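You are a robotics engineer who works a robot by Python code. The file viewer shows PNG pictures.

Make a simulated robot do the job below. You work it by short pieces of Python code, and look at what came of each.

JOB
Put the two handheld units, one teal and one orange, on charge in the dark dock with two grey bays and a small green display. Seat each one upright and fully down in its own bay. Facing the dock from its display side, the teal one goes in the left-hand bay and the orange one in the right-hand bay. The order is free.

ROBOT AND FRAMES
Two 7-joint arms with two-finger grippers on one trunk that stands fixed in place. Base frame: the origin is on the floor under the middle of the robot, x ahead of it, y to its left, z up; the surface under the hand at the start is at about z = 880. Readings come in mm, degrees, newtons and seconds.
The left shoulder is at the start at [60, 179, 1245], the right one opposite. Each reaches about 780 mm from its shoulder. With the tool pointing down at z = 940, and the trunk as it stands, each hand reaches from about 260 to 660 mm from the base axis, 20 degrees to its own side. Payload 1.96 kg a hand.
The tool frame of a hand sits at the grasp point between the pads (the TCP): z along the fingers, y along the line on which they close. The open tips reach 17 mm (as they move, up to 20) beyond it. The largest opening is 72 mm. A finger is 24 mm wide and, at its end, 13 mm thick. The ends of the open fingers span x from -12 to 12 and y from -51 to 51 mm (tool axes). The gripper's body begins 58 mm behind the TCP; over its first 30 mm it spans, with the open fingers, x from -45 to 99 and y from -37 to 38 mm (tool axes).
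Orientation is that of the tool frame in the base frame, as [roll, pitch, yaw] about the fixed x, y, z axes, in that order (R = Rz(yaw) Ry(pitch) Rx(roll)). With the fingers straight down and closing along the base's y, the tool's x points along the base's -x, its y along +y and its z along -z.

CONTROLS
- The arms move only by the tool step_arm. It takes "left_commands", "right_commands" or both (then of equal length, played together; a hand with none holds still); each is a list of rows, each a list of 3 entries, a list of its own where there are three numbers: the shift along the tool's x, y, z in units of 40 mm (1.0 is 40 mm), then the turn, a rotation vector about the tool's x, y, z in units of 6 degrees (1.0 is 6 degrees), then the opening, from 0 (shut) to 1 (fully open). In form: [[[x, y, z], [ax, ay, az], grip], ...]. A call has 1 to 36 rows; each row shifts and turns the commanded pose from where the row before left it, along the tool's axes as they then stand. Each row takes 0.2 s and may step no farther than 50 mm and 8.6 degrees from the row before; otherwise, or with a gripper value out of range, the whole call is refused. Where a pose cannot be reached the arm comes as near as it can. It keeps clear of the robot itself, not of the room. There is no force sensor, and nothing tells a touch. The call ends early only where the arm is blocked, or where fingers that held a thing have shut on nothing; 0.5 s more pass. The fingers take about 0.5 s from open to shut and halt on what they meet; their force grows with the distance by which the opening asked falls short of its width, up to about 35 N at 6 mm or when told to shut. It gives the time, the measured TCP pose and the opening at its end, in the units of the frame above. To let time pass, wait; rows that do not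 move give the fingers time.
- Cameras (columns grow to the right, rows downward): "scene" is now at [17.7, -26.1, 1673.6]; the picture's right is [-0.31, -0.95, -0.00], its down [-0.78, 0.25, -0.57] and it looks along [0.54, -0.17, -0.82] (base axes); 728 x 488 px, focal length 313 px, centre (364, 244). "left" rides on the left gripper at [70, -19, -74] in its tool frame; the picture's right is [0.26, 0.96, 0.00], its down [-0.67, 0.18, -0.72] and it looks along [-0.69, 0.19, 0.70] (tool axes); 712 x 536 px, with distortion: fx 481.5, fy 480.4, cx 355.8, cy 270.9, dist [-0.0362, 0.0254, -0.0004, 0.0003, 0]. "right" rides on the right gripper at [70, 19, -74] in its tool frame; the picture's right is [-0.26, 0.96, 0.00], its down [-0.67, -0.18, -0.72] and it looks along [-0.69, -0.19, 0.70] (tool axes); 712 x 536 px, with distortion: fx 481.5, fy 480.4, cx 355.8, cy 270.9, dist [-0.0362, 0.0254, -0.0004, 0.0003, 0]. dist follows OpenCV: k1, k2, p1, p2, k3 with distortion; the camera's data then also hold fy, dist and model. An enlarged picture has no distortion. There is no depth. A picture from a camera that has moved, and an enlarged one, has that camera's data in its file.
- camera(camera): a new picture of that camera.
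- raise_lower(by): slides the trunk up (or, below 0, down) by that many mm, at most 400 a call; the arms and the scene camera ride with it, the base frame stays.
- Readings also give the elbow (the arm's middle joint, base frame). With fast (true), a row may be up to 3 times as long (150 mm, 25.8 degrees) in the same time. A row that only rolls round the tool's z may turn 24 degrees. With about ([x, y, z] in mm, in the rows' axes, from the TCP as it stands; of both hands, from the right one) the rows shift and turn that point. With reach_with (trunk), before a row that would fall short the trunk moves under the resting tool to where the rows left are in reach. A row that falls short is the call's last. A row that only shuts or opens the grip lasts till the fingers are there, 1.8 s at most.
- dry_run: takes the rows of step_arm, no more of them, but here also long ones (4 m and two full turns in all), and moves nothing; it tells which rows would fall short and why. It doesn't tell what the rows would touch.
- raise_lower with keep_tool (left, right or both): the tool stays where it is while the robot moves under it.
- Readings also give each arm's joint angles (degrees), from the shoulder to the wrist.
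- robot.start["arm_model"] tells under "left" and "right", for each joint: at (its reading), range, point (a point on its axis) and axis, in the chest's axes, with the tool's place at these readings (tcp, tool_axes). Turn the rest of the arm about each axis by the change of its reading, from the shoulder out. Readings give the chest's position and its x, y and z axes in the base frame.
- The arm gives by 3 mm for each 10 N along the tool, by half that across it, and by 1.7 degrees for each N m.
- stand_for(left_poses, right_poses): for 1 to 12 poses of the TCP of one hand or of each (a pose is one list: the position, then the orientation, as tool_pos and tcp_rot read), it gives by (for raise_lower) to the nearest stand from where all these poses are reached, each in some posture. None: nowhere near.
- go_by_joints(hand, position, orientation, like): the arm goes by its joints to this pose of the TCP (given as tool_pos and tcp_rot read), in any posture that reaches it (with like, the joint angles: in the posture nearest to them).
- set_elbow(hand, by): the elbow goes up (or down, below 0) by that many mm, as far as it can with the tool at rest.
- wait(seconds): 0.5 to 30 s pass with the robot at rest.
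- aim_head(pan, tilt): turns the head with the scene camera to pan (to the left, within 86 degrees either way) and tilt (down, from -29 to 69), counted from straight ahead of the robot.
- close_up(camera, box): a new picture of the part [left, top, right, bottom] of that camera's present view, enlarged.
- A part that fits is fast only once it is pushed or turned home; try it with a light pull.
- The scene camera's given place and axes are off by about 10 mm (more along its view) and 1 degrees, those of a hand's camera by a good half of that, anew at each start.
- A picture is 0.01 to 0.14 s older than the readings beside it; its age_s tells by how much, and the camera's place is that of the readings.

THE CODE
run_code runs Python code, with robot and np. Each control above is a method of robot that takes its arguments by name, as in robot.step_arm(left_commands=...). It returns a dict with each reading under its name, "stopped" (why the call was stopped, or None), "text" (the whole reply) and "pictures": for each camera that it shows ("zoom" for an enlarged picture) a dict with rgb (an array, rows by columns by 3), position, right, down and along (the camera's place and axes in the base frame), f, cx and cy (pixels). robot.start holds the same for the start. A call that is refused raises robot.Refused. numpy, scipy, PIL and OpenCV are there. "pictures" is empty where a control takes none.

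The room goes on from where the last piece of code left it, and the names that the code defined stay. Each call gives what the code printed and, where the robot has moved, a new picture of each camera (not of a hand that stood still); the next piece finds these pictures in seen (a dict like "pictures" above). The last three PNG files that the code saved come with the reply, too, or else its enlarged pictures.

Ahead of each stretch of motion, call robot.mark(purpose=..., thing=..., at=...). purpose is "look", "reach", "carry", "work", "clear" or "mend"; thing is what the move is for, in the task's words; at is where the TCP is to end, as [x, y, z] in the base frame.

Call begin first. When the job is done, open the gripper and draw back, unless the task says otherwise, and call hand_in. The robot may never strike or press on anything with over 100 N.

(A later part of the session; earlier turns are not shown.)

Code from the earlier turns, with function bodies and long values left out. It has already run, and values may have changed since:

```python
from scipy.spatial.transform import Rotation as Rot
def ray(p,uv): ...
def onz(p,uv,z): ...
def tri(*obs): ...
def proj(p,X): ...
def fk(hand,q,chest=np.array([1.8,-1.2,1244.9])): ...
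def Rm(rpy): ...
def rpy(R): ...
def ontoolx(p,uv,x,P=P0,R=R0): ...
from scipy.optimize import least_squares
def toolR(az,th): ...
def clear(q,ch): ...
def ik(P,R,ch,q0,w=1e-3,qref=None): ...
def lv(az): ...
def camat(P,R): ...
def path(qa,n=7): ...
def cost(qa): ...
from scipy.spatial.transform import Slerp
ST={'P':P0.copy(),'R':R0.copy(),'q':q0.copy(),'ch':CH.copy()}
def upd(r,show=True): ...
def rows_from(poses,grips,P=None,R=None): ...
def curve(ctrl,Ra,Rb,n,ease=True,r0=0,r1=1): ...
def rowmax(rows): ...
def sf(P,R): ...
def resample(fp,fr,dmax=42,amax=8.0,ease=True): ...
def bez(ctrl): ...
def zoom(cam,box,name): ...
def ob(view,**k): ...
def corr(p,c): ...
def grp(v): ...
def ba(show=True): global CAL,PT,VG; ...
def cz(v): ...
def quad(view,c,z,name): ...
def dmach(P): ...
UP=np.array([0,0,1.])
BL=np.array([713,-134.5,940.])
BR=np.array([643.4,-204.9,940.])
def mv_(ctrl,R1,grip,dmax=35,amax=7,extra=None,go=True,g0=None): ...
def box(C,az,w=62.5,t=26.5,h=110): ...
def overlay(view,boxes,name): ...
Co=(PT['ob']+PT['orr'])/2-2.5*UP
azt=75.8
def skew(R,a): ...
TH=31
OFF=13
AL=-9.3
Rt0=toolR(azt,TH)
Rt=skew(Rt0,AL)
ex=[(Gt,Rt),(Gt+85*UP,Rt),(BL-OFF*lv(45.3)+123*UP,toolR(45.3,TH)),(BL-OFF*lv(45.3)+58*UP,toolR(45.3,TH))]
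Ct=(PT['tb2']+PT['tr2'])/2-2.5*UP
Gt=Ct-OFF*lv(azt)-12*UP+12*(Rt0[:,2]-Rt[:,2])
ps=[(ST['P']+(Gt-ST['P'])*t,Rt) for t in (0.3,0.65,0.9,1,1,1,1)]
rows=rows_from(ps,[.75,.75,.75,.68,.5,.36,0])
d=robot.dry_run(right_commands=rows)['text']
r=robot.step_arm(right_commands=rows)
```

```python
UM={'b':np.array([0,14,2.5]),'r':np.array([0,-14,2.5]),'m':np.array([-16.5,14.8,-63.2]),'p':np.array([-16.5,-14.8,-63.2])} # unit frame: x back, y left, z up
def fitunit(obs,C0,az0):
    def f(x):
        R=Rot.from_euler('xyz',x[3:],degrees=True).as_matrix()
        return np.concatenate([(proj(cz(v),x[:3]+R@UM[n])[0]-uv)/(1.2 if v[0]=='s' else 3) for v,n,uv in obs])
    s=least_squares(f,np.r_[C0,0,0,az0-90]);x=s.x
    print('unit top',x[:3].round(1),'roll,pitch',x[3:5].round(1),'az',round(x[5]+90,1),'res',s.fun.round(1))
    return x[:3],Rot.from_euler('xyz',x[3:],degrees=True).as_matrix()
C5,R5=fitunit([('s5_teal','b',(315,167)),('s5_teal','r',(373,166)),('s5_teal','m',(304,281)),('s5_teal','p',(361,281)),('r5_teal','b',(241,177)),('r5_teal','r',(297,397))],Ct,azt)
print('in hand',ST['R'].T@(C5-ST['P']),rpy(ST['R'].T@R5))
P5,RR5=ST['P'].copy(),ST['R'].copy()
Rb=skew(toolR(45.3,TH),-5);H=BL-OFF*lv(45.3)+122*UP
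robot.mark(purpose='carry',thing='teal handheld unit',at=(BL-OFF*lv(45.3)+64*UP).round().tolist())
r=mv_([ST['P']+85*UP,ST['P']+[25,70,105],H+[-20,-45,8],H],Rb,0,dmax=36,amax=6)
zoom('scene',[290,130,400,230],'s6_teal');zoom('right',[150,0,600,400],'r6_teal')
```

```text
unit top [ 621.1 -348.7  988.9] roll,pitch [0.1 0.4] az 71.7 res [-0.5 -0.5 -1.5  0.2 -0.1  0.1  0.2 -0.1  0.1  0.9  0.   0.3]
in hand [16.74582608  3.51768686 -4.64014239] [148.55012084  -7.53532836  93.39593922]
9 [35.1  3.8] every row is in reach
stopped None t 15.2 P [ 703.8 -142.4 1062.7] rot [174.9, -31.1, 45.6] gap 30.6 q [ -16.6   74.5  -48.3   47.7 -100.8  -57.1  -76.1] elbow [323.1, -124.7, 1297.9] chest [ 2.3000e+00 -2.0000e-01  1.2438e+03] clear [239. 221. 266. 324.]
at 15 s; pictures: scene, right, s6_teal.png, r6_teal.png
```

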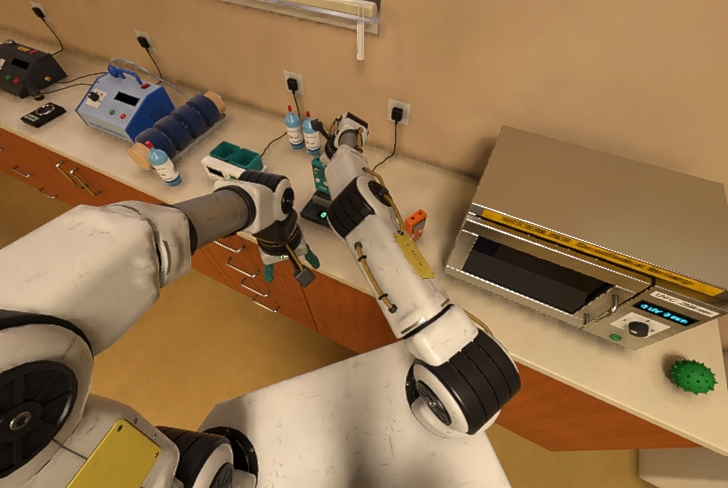

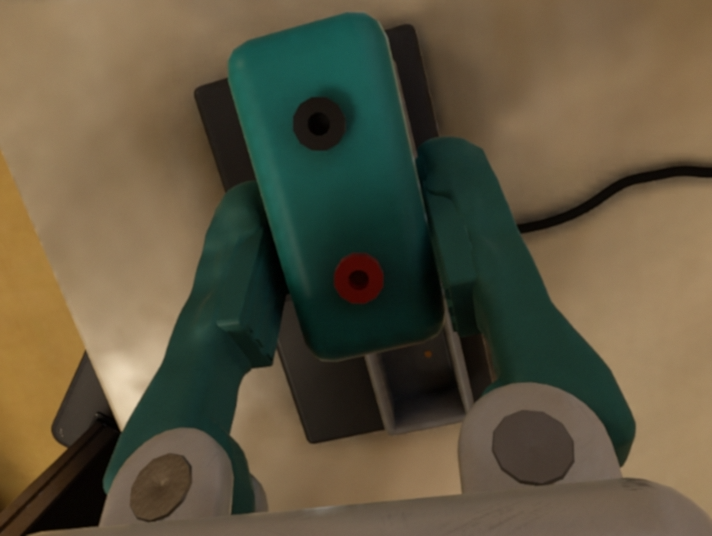

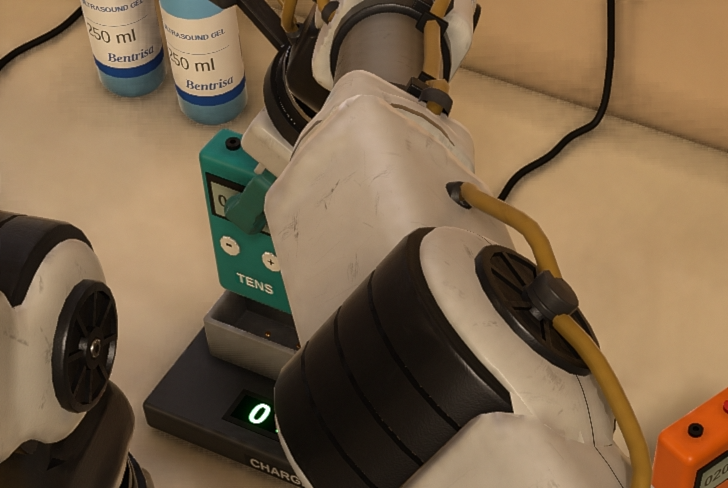

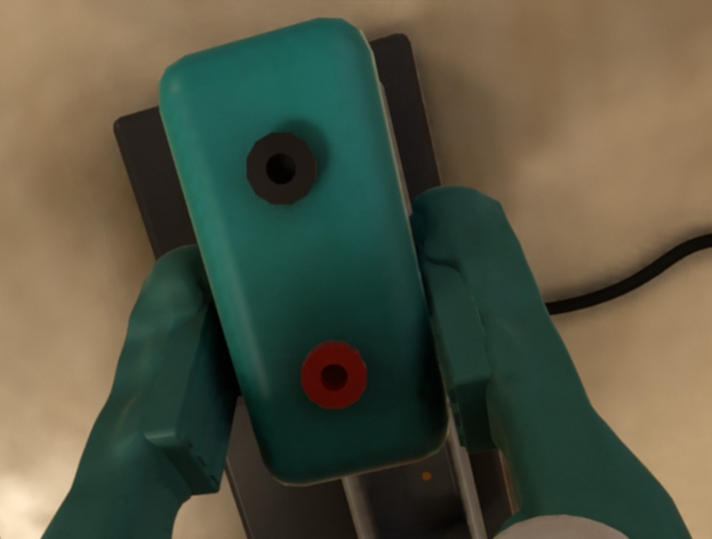

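```python
zoom('scene',[295,150,365,220],'s6_b');zoom('right',[260,290,500,460],'r6_dock')
HC=RR5.T@(C5-P5);HR=RR5.T@R5
Cp=ST['P']+ST['R']@HC;Rp=ST['R']@HR;print('predicted',Cp.round(1),rpy(Rp).round(1)+[0,0,90])
C6,R6=fitunit([('s6_teal','b',(233,143)),('s6_teal','m',(229.5,245)),('s6_teal','p',(271,261.5)),('r6_teal','b',(280,168)),('r6_teal','r',(334,376))],Cp,45)
def boxR(C,R,w=62.5,t=28,h=109):
    return np.array([C+R@np.array([j*t/2,i*w/2,-k*h]) for k in (0,1) for i,j in ((1,-1),(1,1),(-1,1),(-1,-1))])
print(proj(cz('s6_teal'),PT['pL1']),(267,334),proj(cz('r6_teal'),PT['pR2']),(427,476))
overlay('s6_b',[boxR(Cp,Rp),box(BL,45.3,71,36,0)],'ov1');overlay('r6_dock',[box(BR,45.3,71,36,0),box(BR,45.3,81,47,0)],'ov2')
```

```text
predicted [ 714.3 -136.1 1075.6] [ 0.   3.8 44. ]
unit top [ 713.2 -135.2 1074. ] roll,pitch [-1.1  1.6] az 43.8 res [-0.9 -0.1  0.   0.4 -0.1 -0.5  0.5  0.7 -0.2 -0.3]
[[267.91222812 333.50590435]] (267, 334) [[428.85636278 477.40589464]] (427, 476)
at 15 s; pictures: r6_dock.png, ov1.png, ov2.png
```

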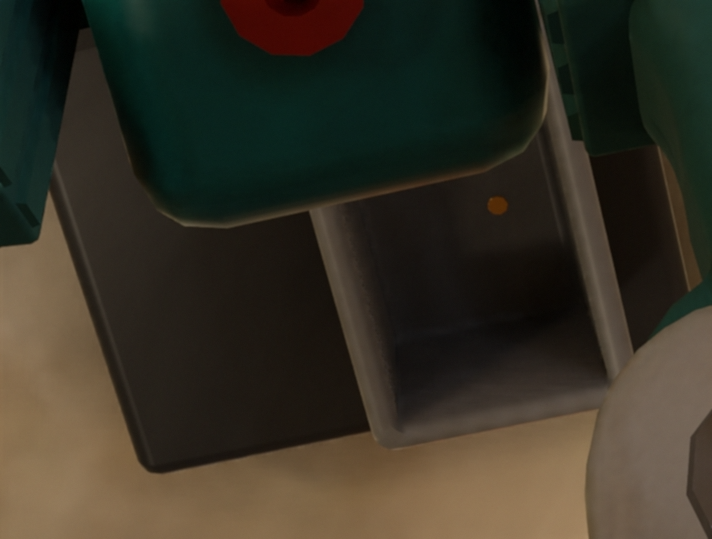

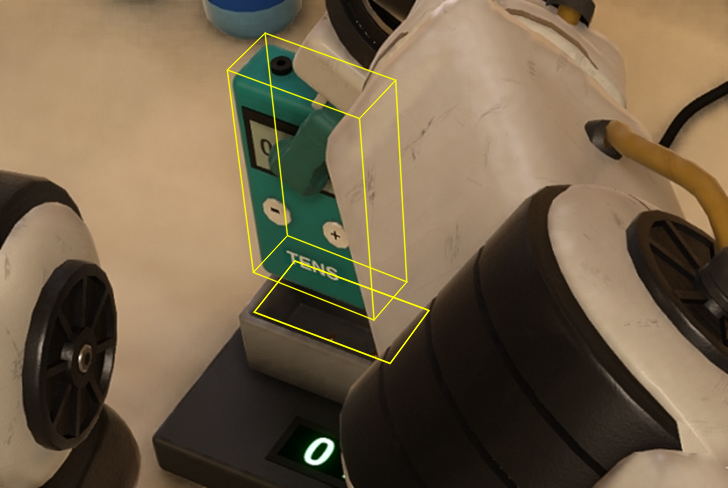

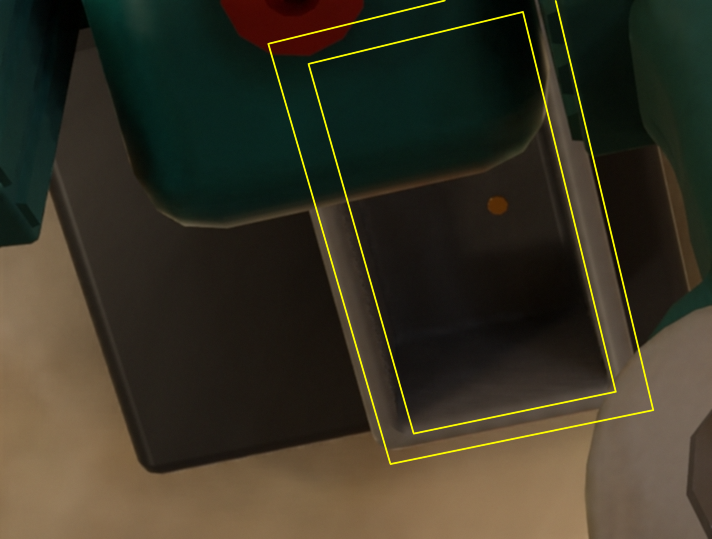

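```python
ob('r6_dock',pR2=(497,205));ba(False);print(CAL,VG['r6'].round(2))
print('check on the standing units')
fitunit([('s_units','b',(236,107)),('s_units','r',(308,109)),('s_units','m',(224,248.5)),('s_units','p',(297,251)),('r2_units','b',(417,145)),('r2_units','r',(442,273))],[583,-305,990],69)
fitunit([('s_units','b',(421,246)),('s_units','r',(475,210)),('s_units','m',(426,380)),('s_units','p',(481,343)),('r_units','b',(194,280)),('r_units','r',(125,309)),('r_units','m',(151,136)),('r_units','p',(86,168))],Co,110)
print('held')
C6,R6=fitunit([('s6_b','b',(281,64)),('s6_b','m',(277,211)),('s6_b','p',(336.5,235)),('r6_teal','b',(280,168)),('r6_teal','r',(334,376))],Cp,45)
print('bottom',(C6-109*R6[:,2]).round(1),(Cp-109*Rp[:,2]).round(1))
quad('r2_bayR',[(337,53),(499,77),(430,396),(269,363)],PT['LiFR'][2],'R inner')
quad('r1_dock',[(190,381),(71,314),(120,94),(262,169)],PT['LiFR'][2],'L inner')
quad('s_dock',[(168,143),(221,78),(372,131),(322,200)],PT['LiFR'][2]-1,'L outer')
print({k:PT[k].round(1) for k in ('pL1','pL2','pR1','pR2','LiFR','LiBR')})
overlay('s6_b',[boxR(C6,R6)],'ov1');overlay('s_units',[boxR(np.array([583.1,-305.7,990]),Rm([0,0,-21])),boxR(Co,Rm([0,0,20.3]))],'ov2')
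zoom('left',[0,150,300,536],'l6')
```

```text
{'s': array([3.08400097, 3.04984677, 2.59303161, 0.04361415, 0.15123834,
       0.44245145]), 'r': array([ 1.45744183,  0.05659789,  2.63773936, -0.35200266,  0.10997515,
        0.12749054])} [ 0.16  0.02 -0.03 -0.    0.02 -0.  ]
check on the standing units
unit top [ 583.9 -304.9  987.7] roll,pitch [0.1 1. ] az 69.0 res [ 0.  -0.1  0.   0.1  0.2  0.  -0.2 -0.  -0.1 -0.   0.  -0.1]
unit top [ 506.5 -345.4  987.5] roll,pitch [0.6 0.1] az 109.8 res [-0.1 -0.2  0.   0.4  0.3 -0.1 -0.2 -0.1 -0.2  0.2  0.1  0.1  0.1  0.
  0.1 -0.1]
held
unit top [ 714.  -135.2 1072.7] roll,pitch [-1.3  2.8] az 44.0 res [ 0.6  0.   0.   0.8 -0.3 -1.2  0.1  0.4 -0.4 -0.5]
bottom [ 708.4 -133.1  963.8] [ 709.2 -130.9  966.8]
R inner r2_bayR [ 644.6 -204.   937.7] len 72.6 wid 37.4 az 45.4 45.7
L inner r1_dock [ 713.7 -133.5  937.7] len 71.7 wid 38.1 az 45.6 45.2
L outer s_dock [ 714.7 -133.7  936.7] len 80.0 wid 46.6 az 46.0 45.1
{'pL1': array([ 728.3, -129.5,  907.5]), 'pL2': array([ 711.3, -146.4,  907.2]), 'pR1': array([ 657.3, -200.2,  907.2]), 'pR2': array([ 640.5, -217.1,  907.5]), 'LiFR': array([ 675. , -145.5,  937.7]), 'LiBR': array([ 702.9, -172.4,  936.9])}
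at 15 s; pictures: ov1.png, ov2.png, l6.png
```

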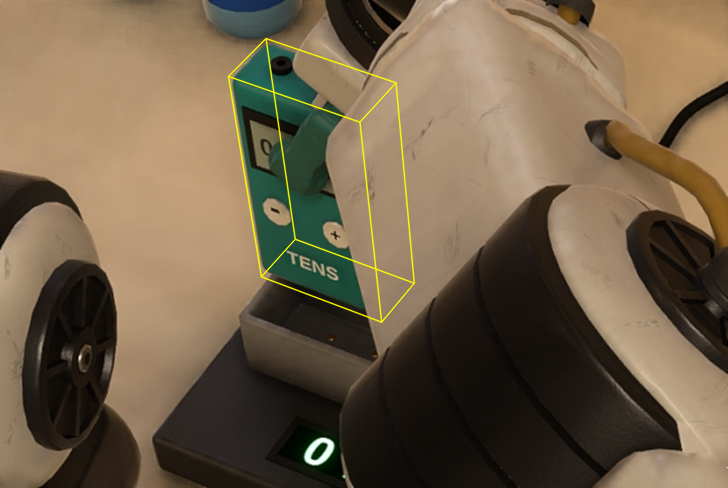

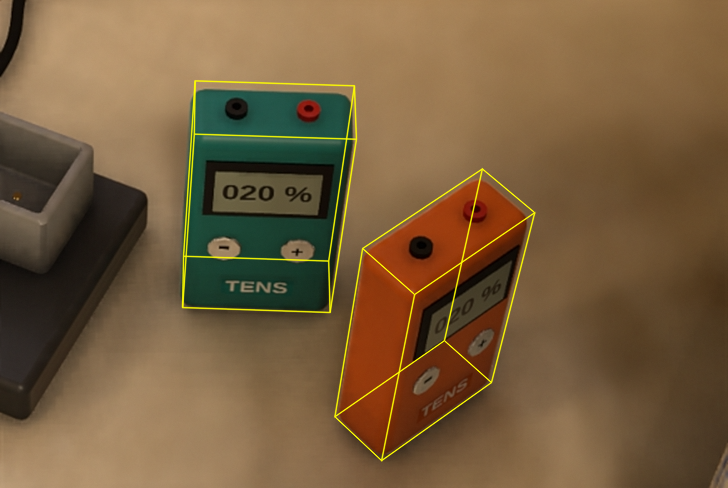

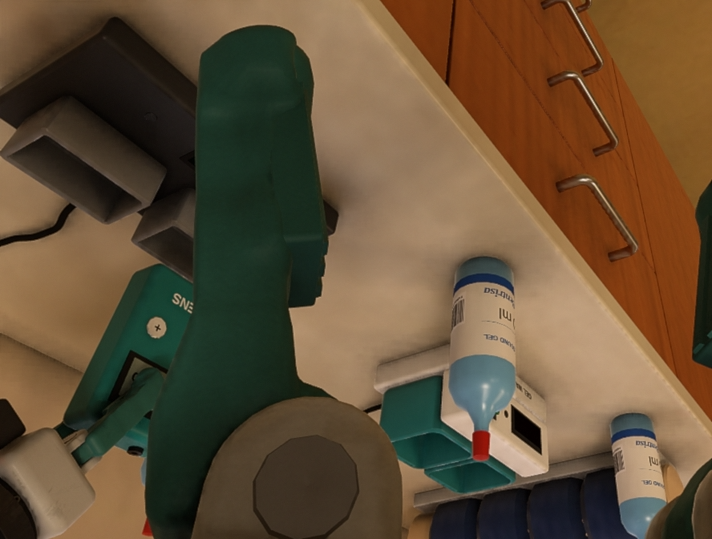

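```python
BL=np.array([714.1,-133.6,937.5]);BR=np.array([644.5,-204.,937.5])
R6=Rm([-0.9,2.9,44-90])
HC=ST['R'].T@(C6-ST['P']);HR=ST['R'].T@R6
RB=Rm([0,0,45.3-90])
def tcp_for(B,ztop):
    R=RB@HR.T;return np.array([B[0],B[1],ztop])-R@HC,R
Pm,Rq=tcp_for(BL,1058)
sl=Slerp([0,1],Rot.from_matrix([ST['R'],Rq]))
ps=[((ST['P']+Pm)/2,sl(.55).as_matrix()),(Pm,Rq),tcp_for(BL,1050),tcp_for(BL,1043),tcp_for(BL,1037)]
print(robot.dry_run(right_commands=rows_from(ps+[tcp_for(BL,1002)],0))['text'],ps[-1][0])
r=robot.step_arm(right_commands=rows_from(ps,0));upd(r)
zoom('scene',[295,155,365,225],'s7');zoom('left',[0,200,200,460],'l7')
```

```text
every row is in reach [ 704.57749826 -141.22869899 1026.76950771]
time_s: 16.7
left_tool_pos: [340.8, 5.9, 1171.2]
left_tcp_rot: [179.9, -0.1, -179.9]
left_finger_gap: 71.9
left_joint angles: [-26.7, 3.6, 5.1, 121.6, -0.4, 54.8, 32.2]
left_elbow: [103.4, 155.1, 1513.0]
right_tool_pos: [702.8, -141.5, 1025.0]
right_tcp_rot: [171.4, -31.6, 48.5]
right_finger_gap: 30.6
right_joint angles: [-17.2, 77.3, -46.2, 49.7, -97.9, -51.2, -82.3]
right_elbow: [327.0, -122.5, 1283.9]
right joints allow a turn about the tool's z of: [250.0, -90.0]
trunk travel left (down, up): [-790.0, 200.0]
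chest position: [2.3, -0.2, 1243.8]
chest axes: [[1.0, 0.0, -0.0024], [0.0, 1.0, 0.0003], [0.0024, -0.0003, 1.0]]
head pan, tilt: [-18.0, 55.4]
at 17 s; pictures: scene, right, s7.png, l7.png
```

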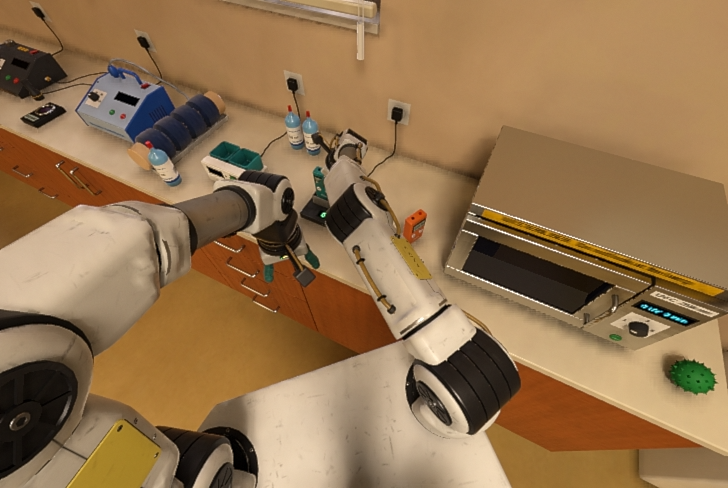

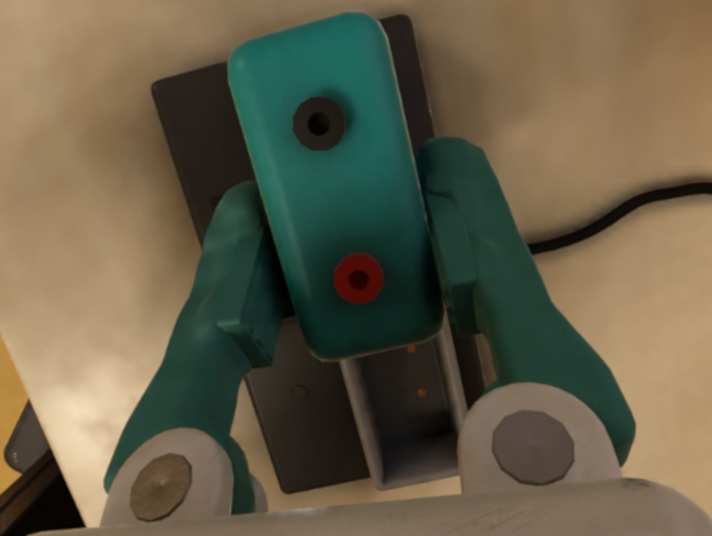

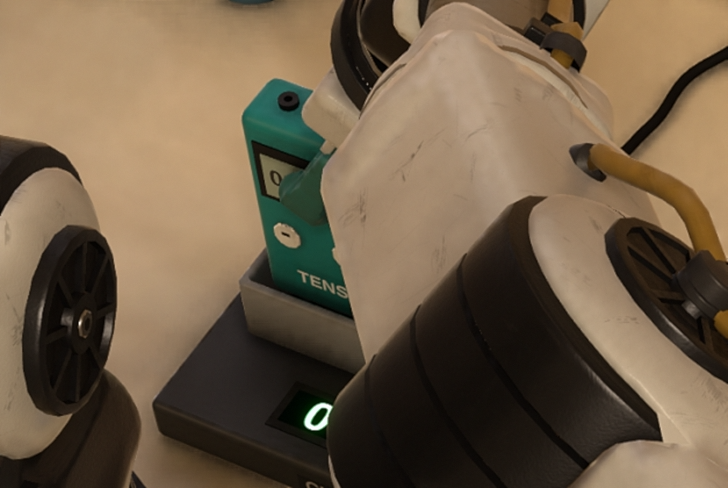

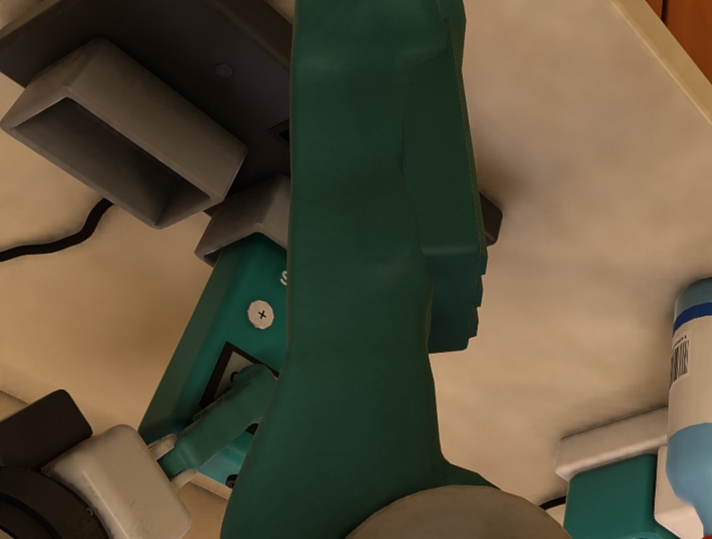

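```python
Pe,Re=tcp_for(BL,1011);print(Pe)
robot.mark(purpose='carry',thing='teal handheld unit',at=Pe.round().tolist())
ps=[(ST['P']+(Pe-ST['P'])*t,Re) for t in (0.35,0.65,0.85,1)]
r=robot.step_arm(right_commands=rows_from(ps,0));upd(r)
zoom('scene',[295,160,365,230],'s8');zoom('right',[120,0,600,536],'r8')
```

```text
[ 704.57749826 -141.22869899 1000.76950771]
time_s: 18.1
left_tool_pos: [341.2, 6.5, 1171.2]
left_tcp_rot: [-180.0, -0.1, -179.9]
left_finger_gap: 71.9
left_joint angles: [-26.7, 3.8, 5.1, 121.5, -0.4, 54.8, 32.1]
left_elbow: [105.6, 153.1, 1511.5]
right_tool_pos: [705.1, -140.7, 1006.3]
right_tcp_rot: [171.7, -32.1, 48.8]
right_finger_gap: 30.6
right_joint angles: [-15.4, 80.6, -45.2, 46.0, -97.0, -50.5, -82.6]
right_elbow: [323.1, -131.0, 1266.0]
right joints allow a turn about the tool's z of: [250.0, -90.0]
trunk travel left (down, up): [-790.0, 200.0]
chest position: [1.7, -0.1, 1246.0]
chest axes: [[1.0, 0.0001, -0.0014], [-0.0001, 1.0, 0.0], [0.0014, 0.0, 1.0]]
head pan, tilt: [-18.0, 55.4]
at 18 s; pictures: scene, right, s8.png, r8.png
```

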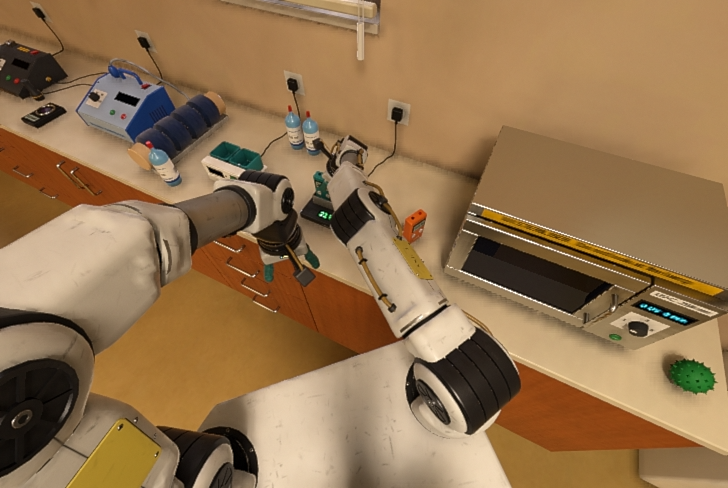

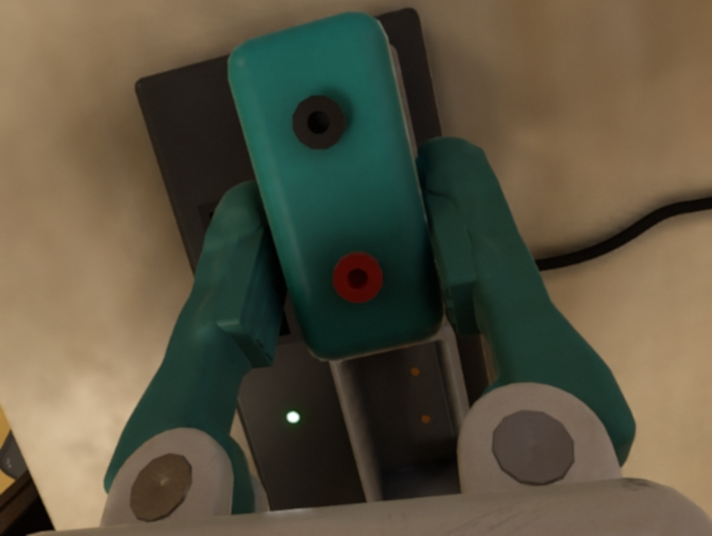

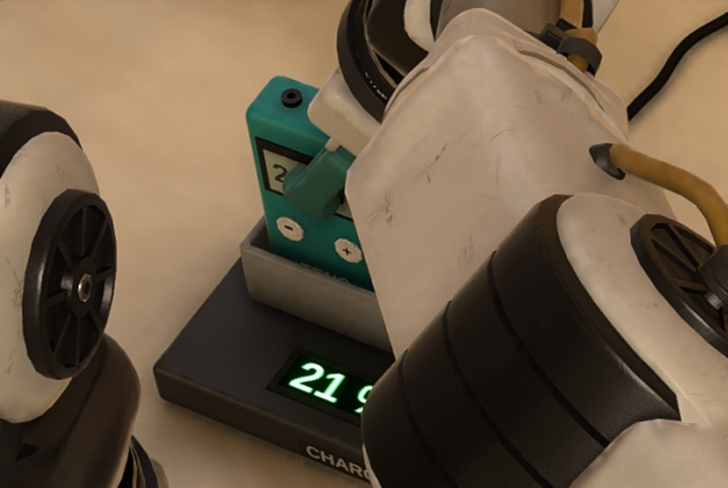

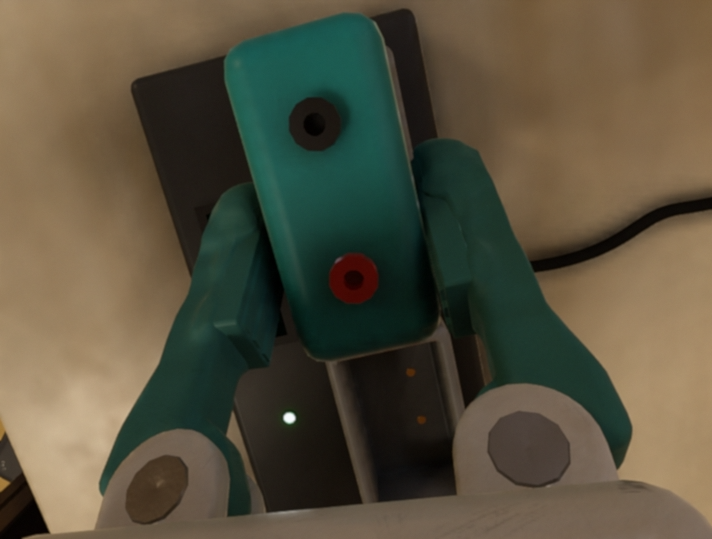

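```python
C8,R8=fitunit([('s8','b',(291,97)),('s8','m',(289.5,229)),('s8','p',(348,250)),('r8','b',(314,124)),('r8','r',(353,279))],BL+78*UP,45)
Co=(PT['ob']+PT['orr'])/2-2.5*UP;azo=110.0
THo=14;OFFo=4
Ro=toolR(azo,THo);Go=Co-OFFo*lv(azo)-11*UP
P=ST['P'].copy();R=ST['R'].copy();bk=-lv(45.3)
ps=[(P+2*UP,R),(P+2*UP,R),(P+16*UP+5*bk,R),(P+38*UP+18*bk,R),(P+52*UP+34*bk,R)]
rows=rows_from(ps,[0,.75,.75,.75,.75]);rows[1]=[[0,0,0],[0,0,0],.75]
ex=[(Go+48*UP,Ro),(Go,Ro),(Go+85*UP,Ro),(BR-OFFo*lv(45.3)+123*UP,toolR(45.3,THo)),(BR-OFFo*lv(45.3)+60*UP,toolR(45.3,THo))]
d=robot.dry_run(right_commands=rows+rows_from(ex,.75,*ps[-1]))['text'];print(d);assert d.startswith('every')
robot.mark(purpose='clear',thing='teal handheld unit',at=ps[-1][0].round().tolist())
r=robot.step_arm(right_commands=rows);upd(r,False);print(r['stopped'],ST['P'],ST['gap'])
assert r['stopped'] is None and ST['gap']>50
zoom('scene',[380,190,450,260],'s9');overlay('s9',[box(Co,azo)],'ov2')
robot.mark(purpose='reach',thing='orange handheld unit',at=Go.round().tolist())
r=mv_([Go+[20,25,90],Go+48*UP],Ro,0.75,amax=8,extra=ex[1:])
zoom('right',[180,0,560,330],'r10');overlay('r10',[box(Co,azo)],'ov1')
```

```text
unit top [ 715.7 -133.4 1016.5] roll,pitch [-0.1  0.1] az 46.2 res [ 1.1 -0.3  0.4  0.2 -0.4 -0.2 -0.8  0.  -0.1 -0.7]
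every row is in reach
None [ 678.2 -164.2 1053.9] 54.4
11 [31.9  7.3] every row is in reach
stopped None t 22.8 P [ 510.6 -350.6 1025.6] rot [-179.9, -14.2, 109.9] gap 54.4 q [  -4.2   67.5  -50.5   72.  -122.6  -77.3 -162.1] elbow [319.3, -185.6, 1329.1] chest [ 2.7000e+00 -1.2000e+00  1.2441e+03] clear [ 77. 134.  60.  70.]
at 23 s; pictures: scene, right, ov2.png, r10.png, ov1.png
```

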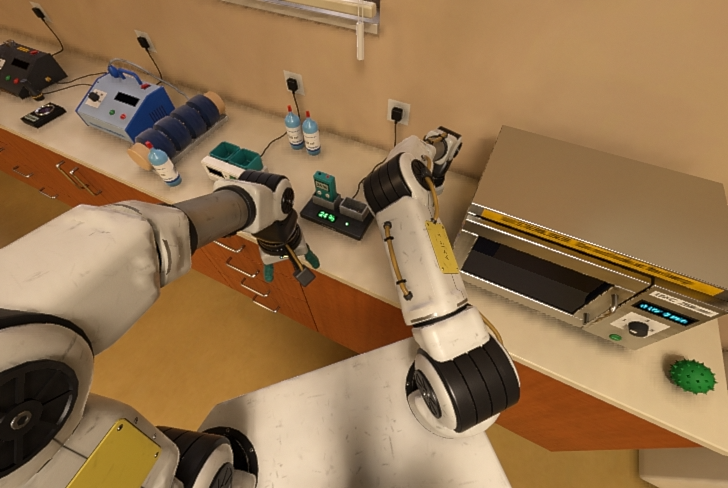

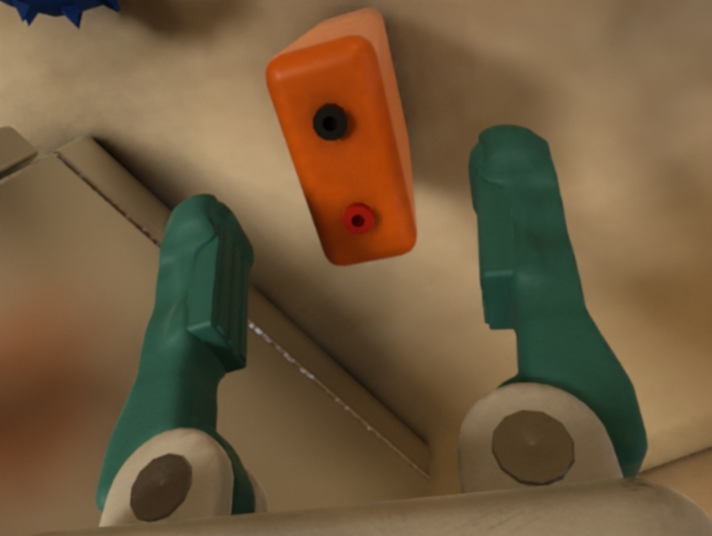

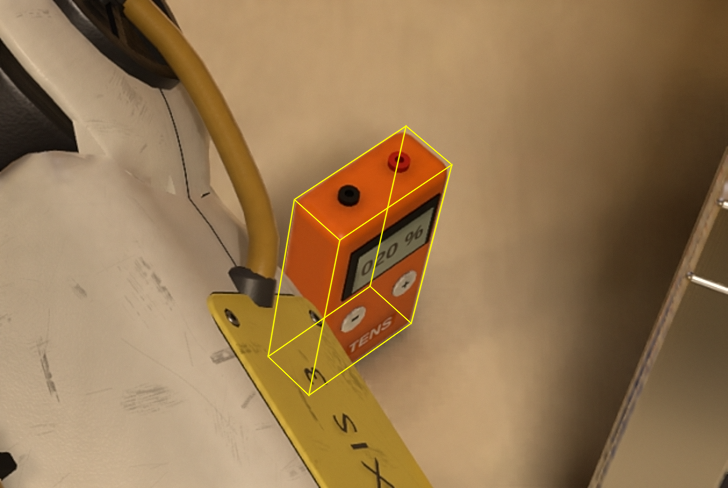

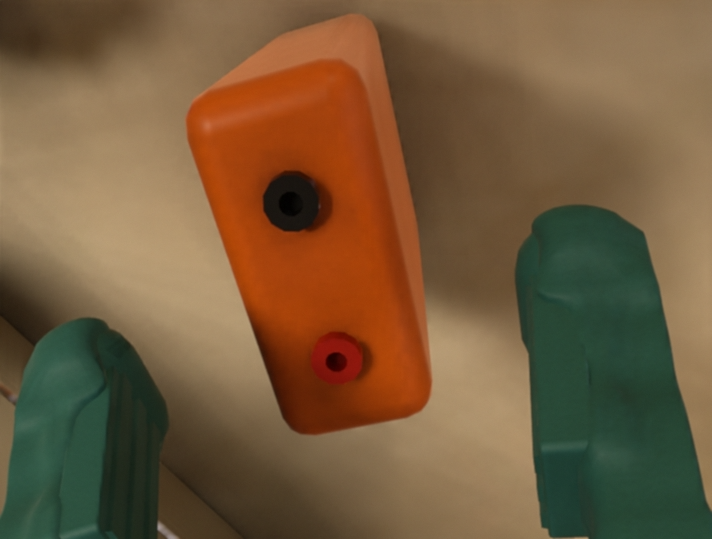

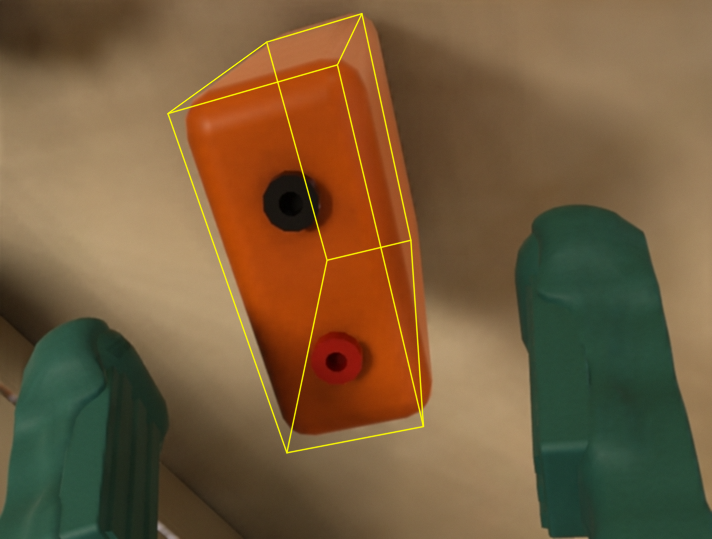

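```python
ob('r10',ob=(290,203),orr=(336,361));ba(False);print(CAL,VG['r10'].round(2))
c=cz('r10');a=onz(c,(290,203),PT['ob'][2]);b=onz(c,(336,361),PT['orr'][2]);print(a,b,PT['ob'],PT['orr'],np.degrees(np.arctan2(*(a-b)[[1,0]])))
Co=(a+b)/2-2.5*UP;Go=Co-OFFo*lv(azo)-11*UP;print(Go)
ps=[(ST['P']+(Go-ST['P'])*t,Ro) for t in (0.3,0.65,0.9,1,1,1,1)]
rows=rows_from(ps,[.75,.75,.75,.68,.5,.36,0])
d=robot.dry_run(right_commands=rows)['text'];print(d);assert d.startswith('every')
r=robot.step_arm(right_commands=rows);upd(r)
zoom('right',[150,0,600,400],'r11');overlay('r11',[box(Co,azo)],'ov1')
zoom('scene',[295,160,385,245],'s11');overlay('s11',[box(BR,45.3,71,36,0)],'ov2')
```

```text
{'s': array([3.15485599, 3.36812887, 3.95960681, 0.05939011, 0.12962614,
       0.38662731]), 'r': array([ 1.32049521, -0.10002644,  3.78077665, -0.32464619,  0.17241534,
        0.04987706])} [-0.44  0.25 -0.07 -0.02 -0.03 -0.01]
[ 502.65039057 -332.05056485  989.0285934 ] [ 512.25335903 -358.42289334  988.71609239] [ 502.59846177 -332.02657446  989.0285934 ] [ 512.2702055  -358.49601709  988.71609239] 110.00810664115694
[ 508.81995537 -348.99549958  975.3723429 ]
every row is in reach
time_s: 25.5
left_tool_pos: [341.2, 5.9, 1171.8]
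left_tcp_rot: [179.9, -0.1, -179.9]
left_finger_gap: 71.9
left_joint angles: [-26.7, 3.7, 5.1, 121.5, -0.4, 54.9, 32.1]
left_elbow: [104.8, 152.1, 1513.3]
right_tool_pos: [509.7, -347.3, 976.2]
right_tcp_rot: [-179.8, -13.8, 109.8]
right_finger_gap: 30.2
right_joint angles: [-3.0, 72.9, -47.6, 70.7, -120.2, -72.4, -163.0]
right_elbow: [327.0, -188.9, 1300.3]
right joints allow a turn about the tool's z of: [340.0, -10.0]
trunk travel left (down, up): [-790.0, 200.0]
chest position: [2.6, -1.2, 1244.1]
chest axes: [[1.0, 0.0, -0.0018], [0.0, 1.0, 0.0007], [0.0018, -0.0007, 1.0]]
head pan, tilt: [-18.0, 55.4]
at 26 s; pictures: scene, right, ov1.png, s11.png, ov2.png
```

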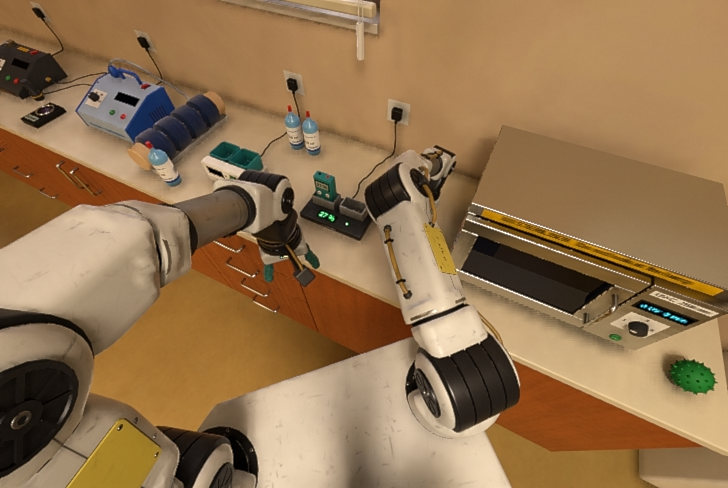

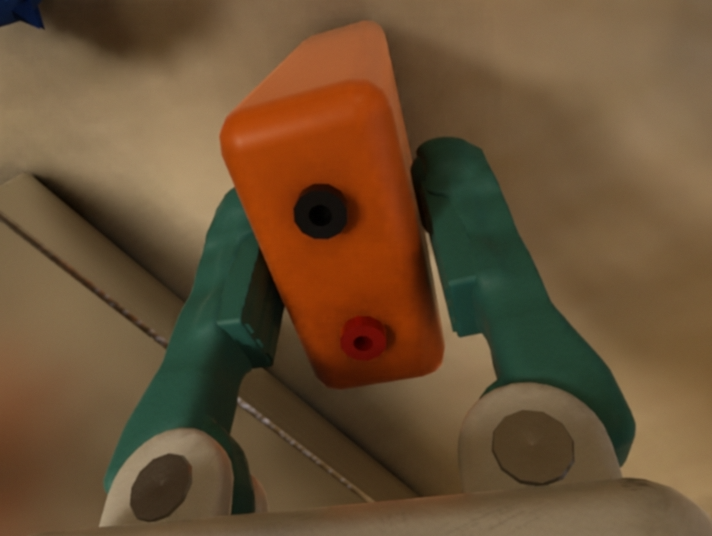

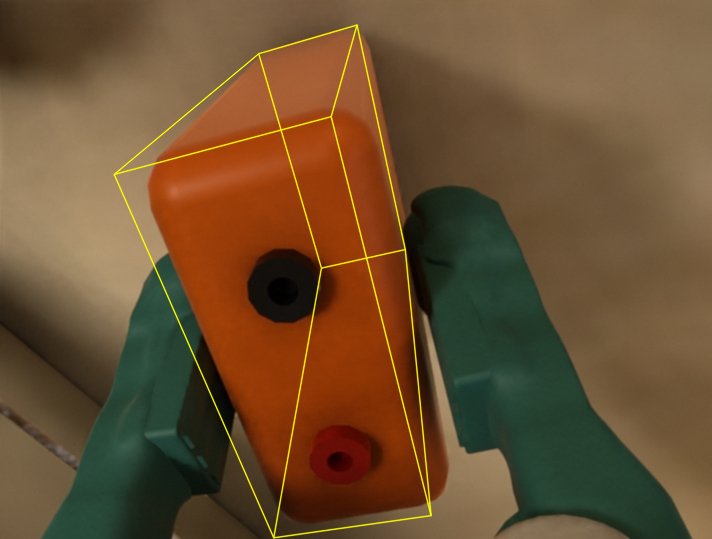

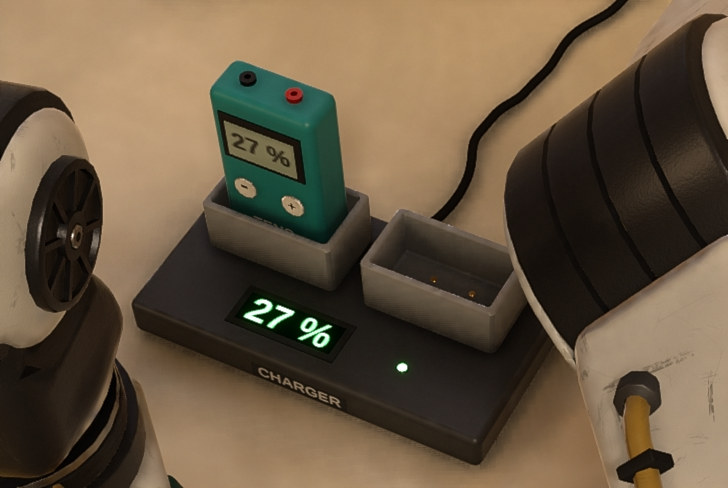

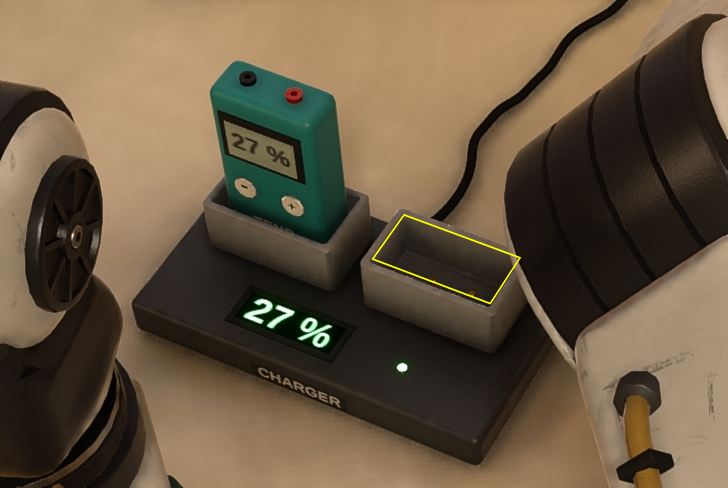

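```python
BR=np.array([645.3,-203.6,936.3])
c=cz('r11');a=onz(c,(283,290),PT['ob'][2]);b=onz(c,(340,461),PT['orr'][2]);C11=(a+b)/2-2.5*UP
print(C11,np.linalg.norm(a-b),np.degrees(np.arctan2(*(a-b)[[1,0]])),'in hand',ST['R'].T@(C11-ST['P']))
HC=ST['R'].T@(C11-ST['P']);HC[1]=0;HR=Ro.T@Rm([0,0,azo-90])
H,Rb=tcp_for(BR,1071);print(H)
robot.mark(purpose='carry',thing='orange handheld unit',at=tcp_for(BR,1015)[0].round().tolist())
r=mv_([ST['P']+85*UP,ST['P']+[45,50,105],H+[-35,-35,8],H],Rb,0,dmax=36,amax=7.5)
zoom('right',[170,0,520,265],'r12');zoom('left',[0,190,200,450],'l12');zoom('scene',[305,150,395,240],'s12')
```

```text
[ 510.16161177 -345.28683343  986.3723429 ] 28.68474045096652 109.8763456915909 in hand [ 4.11406603  1.08321451 -9.46803   ]
[ 644.10328862 -204.80930939 1060.8179283 ]
10 [29.7  7.1] every row is in reach
stopped None t 28.0 P [ 642.4 -206.8 1060.1] rot [179.7, -14.1, 45.8] gap 30.2 q [ -17.5   72.3  -55.2   54.6 -111.6  -70.4  -76.4] elbow [321.7, -126.7, 1309.1] chest [ 3.2000e+00 -8.0000e-01  1.2441e+03] clear [226. 218. 234. 255.]
at 28 s; pictures: scene, right, r12.png, l12.png, s12.png
```

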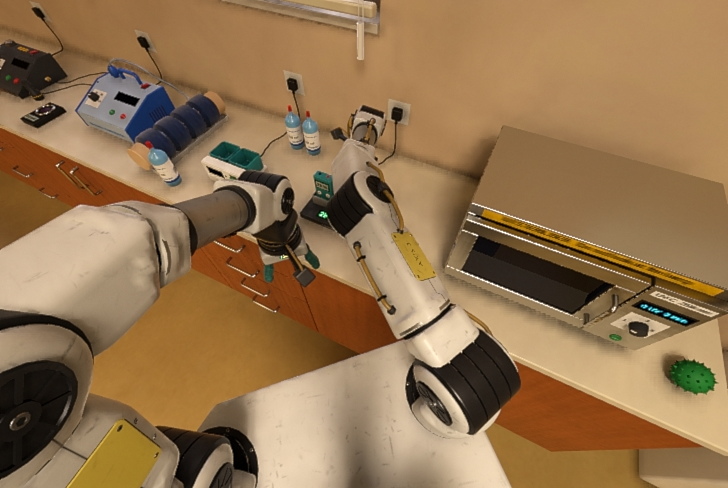

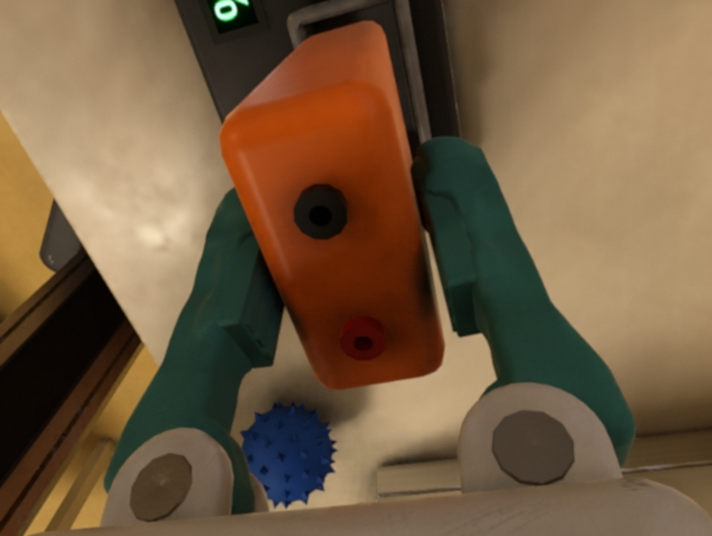

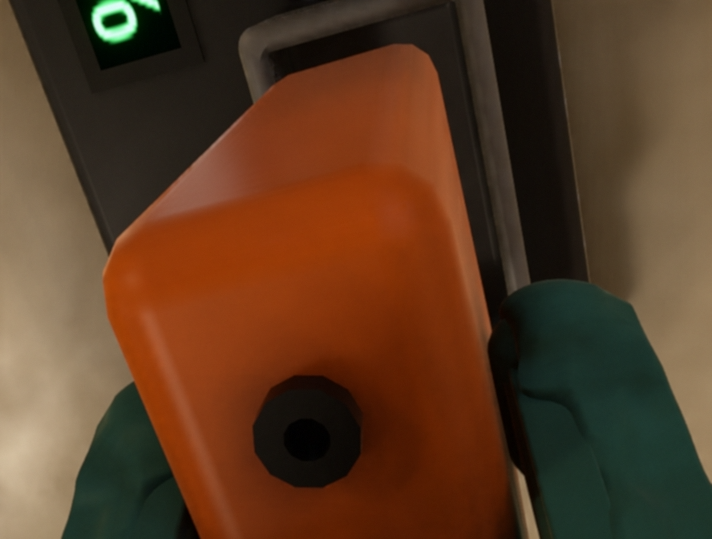

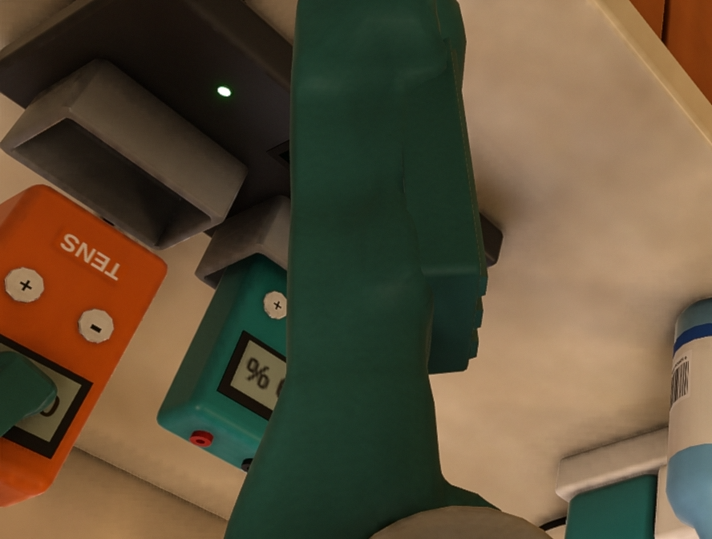

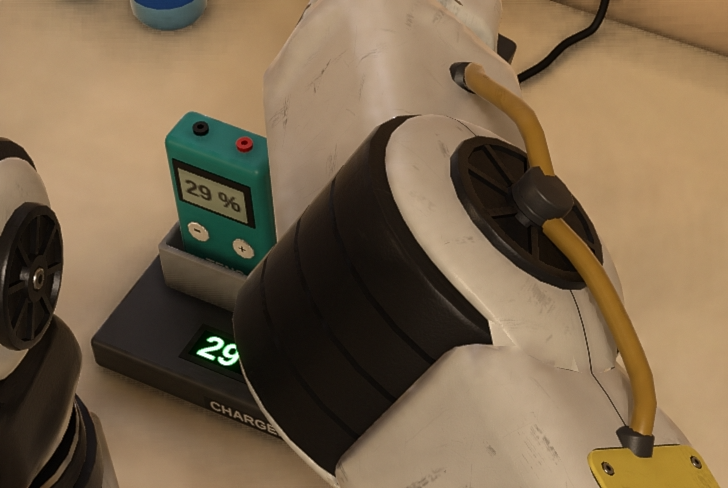

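```python
c=cz('r12');Cp=ST['P']+ST['R']@HC;Rp=ST['R']@HR
def bay(X): return (RB.T@(X-BR)).round(1)
print('pred top',bay(Cp),'bottom',bay(Cp-109*Rp[:,2]))
print('rim inner FL',bay(onz(c,(264,52),936.3)),'BL',bay(onz(c,(458,-3),936.3)),'back edge',bay(onz(c,(503,250),936.3)))
print('display FR',bay(onz(c,(92,92),PT['dFR'][2])),bay(PT['dFR']),'BR',bay(onz(c,(204,61),PT['dBR'][2])),bay(PT['dBR']))
zb=Cp[2]-106
print('foot FL',bay(onz(c,(272,80),zb)),'BL',bay(onz(c,(431,40),zb)),'jack',bay(onz(c,(307,439),Cp[2]+2.5)))
overlay('r12',[boxR(Cp,Rp),box(BR,45.3,71,36,0)],'ov1')
```

```text
pred top [ 1.00e-01 -2.60e+00  1.34e+02] bottom [ 0.7 -2.4 25. ]
rim inner FL [-18.4  35.    0. ] BL [20.1 34.9  0. ] back edge [ 19.8 -13.4   0. ]
display FR [-66.2  35.4 -33.6] [-67.1  35.3 -33.6] BR [-38.5  35.1 -34.3] [-39.2  35.8 -34.3]
foot FL [-13.3  31.9  28. ] BL [14.4 31.2 28. ] jack [  0.8  12.7 136.5]
at 28 s; pictures: ov1.png
```

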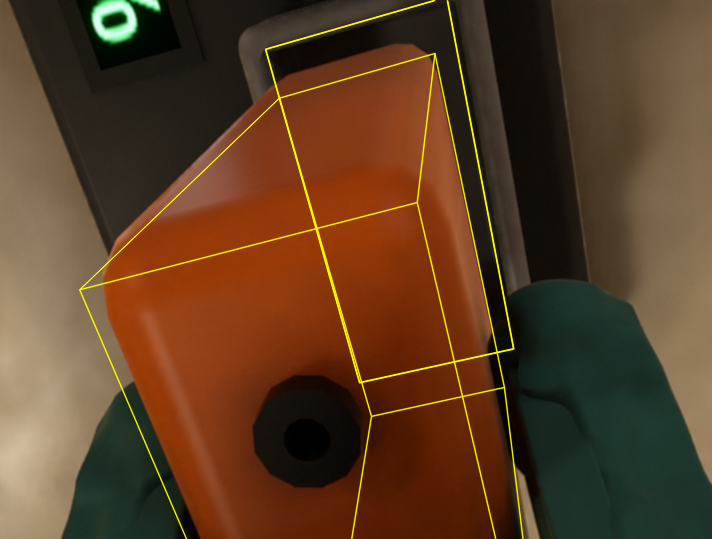

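```python
Pe=ST['P']+0.8*lv(45.3);Pe[2]=1001.8
robot.mark(purpose='carry',thing='orange handheld unit',at=Pe.round().tolist())
ps=[(ST['P']+(Pe-ST['P'])*t,Rb) for t in (0.15,0.33,0.5,0.66,0.8,0.92,1)]
rows=rows_from(ps,0);d=robot.dry_run(right_commands=rows)['text'];print(d);assert d.startswith('every')
r=robot.step_arm(right_commands=rows);upd(r)
zoom('right',[170,0,520,265],'r13');zoom('left',[0,190,200,450],'l13')
```

```text
every row is in reach
time_s: 29.8
left_tool_pos: [338.7, 6.4, 1171.7]
left_tcp_rot: [-180.0, -0.1, -179.9]
left_finger_gap: 71.9
left_joint angles: [-26.7, 3.7, 5.1, 121.6, -0.5, 54.8, 32.1]
left_elbow: [102.9, 151.6, 1514.4]
right_tool_pos: [643.3, -204.2, 1004.9]
right_tcp_rot: [179.9, -14.0, 45.1]
right_finger_gap: 30.2
right_joint angles: [-15.8, 78.8, -52.8, 51.4, -109.3, -65.9, -76.2]
right_elbow: [328.0, -129.9, 1275.6]
right joints allow a turn about the tool's z of: [250.0, -100.0]
trunk travel left (down, up): [-790.0, 200.0]
chest position: [1.1, 0.8, 1245.7]
chest axes: [[1.0, 0.0, -0.0013], [0.0, 1.0, -0.0001], [0.0013, 0.0001, 1.0]]
head pan, tilt: [-18.0, 55.4]
at 30 s; pictures: scene, right, r13.png, l13.png
```

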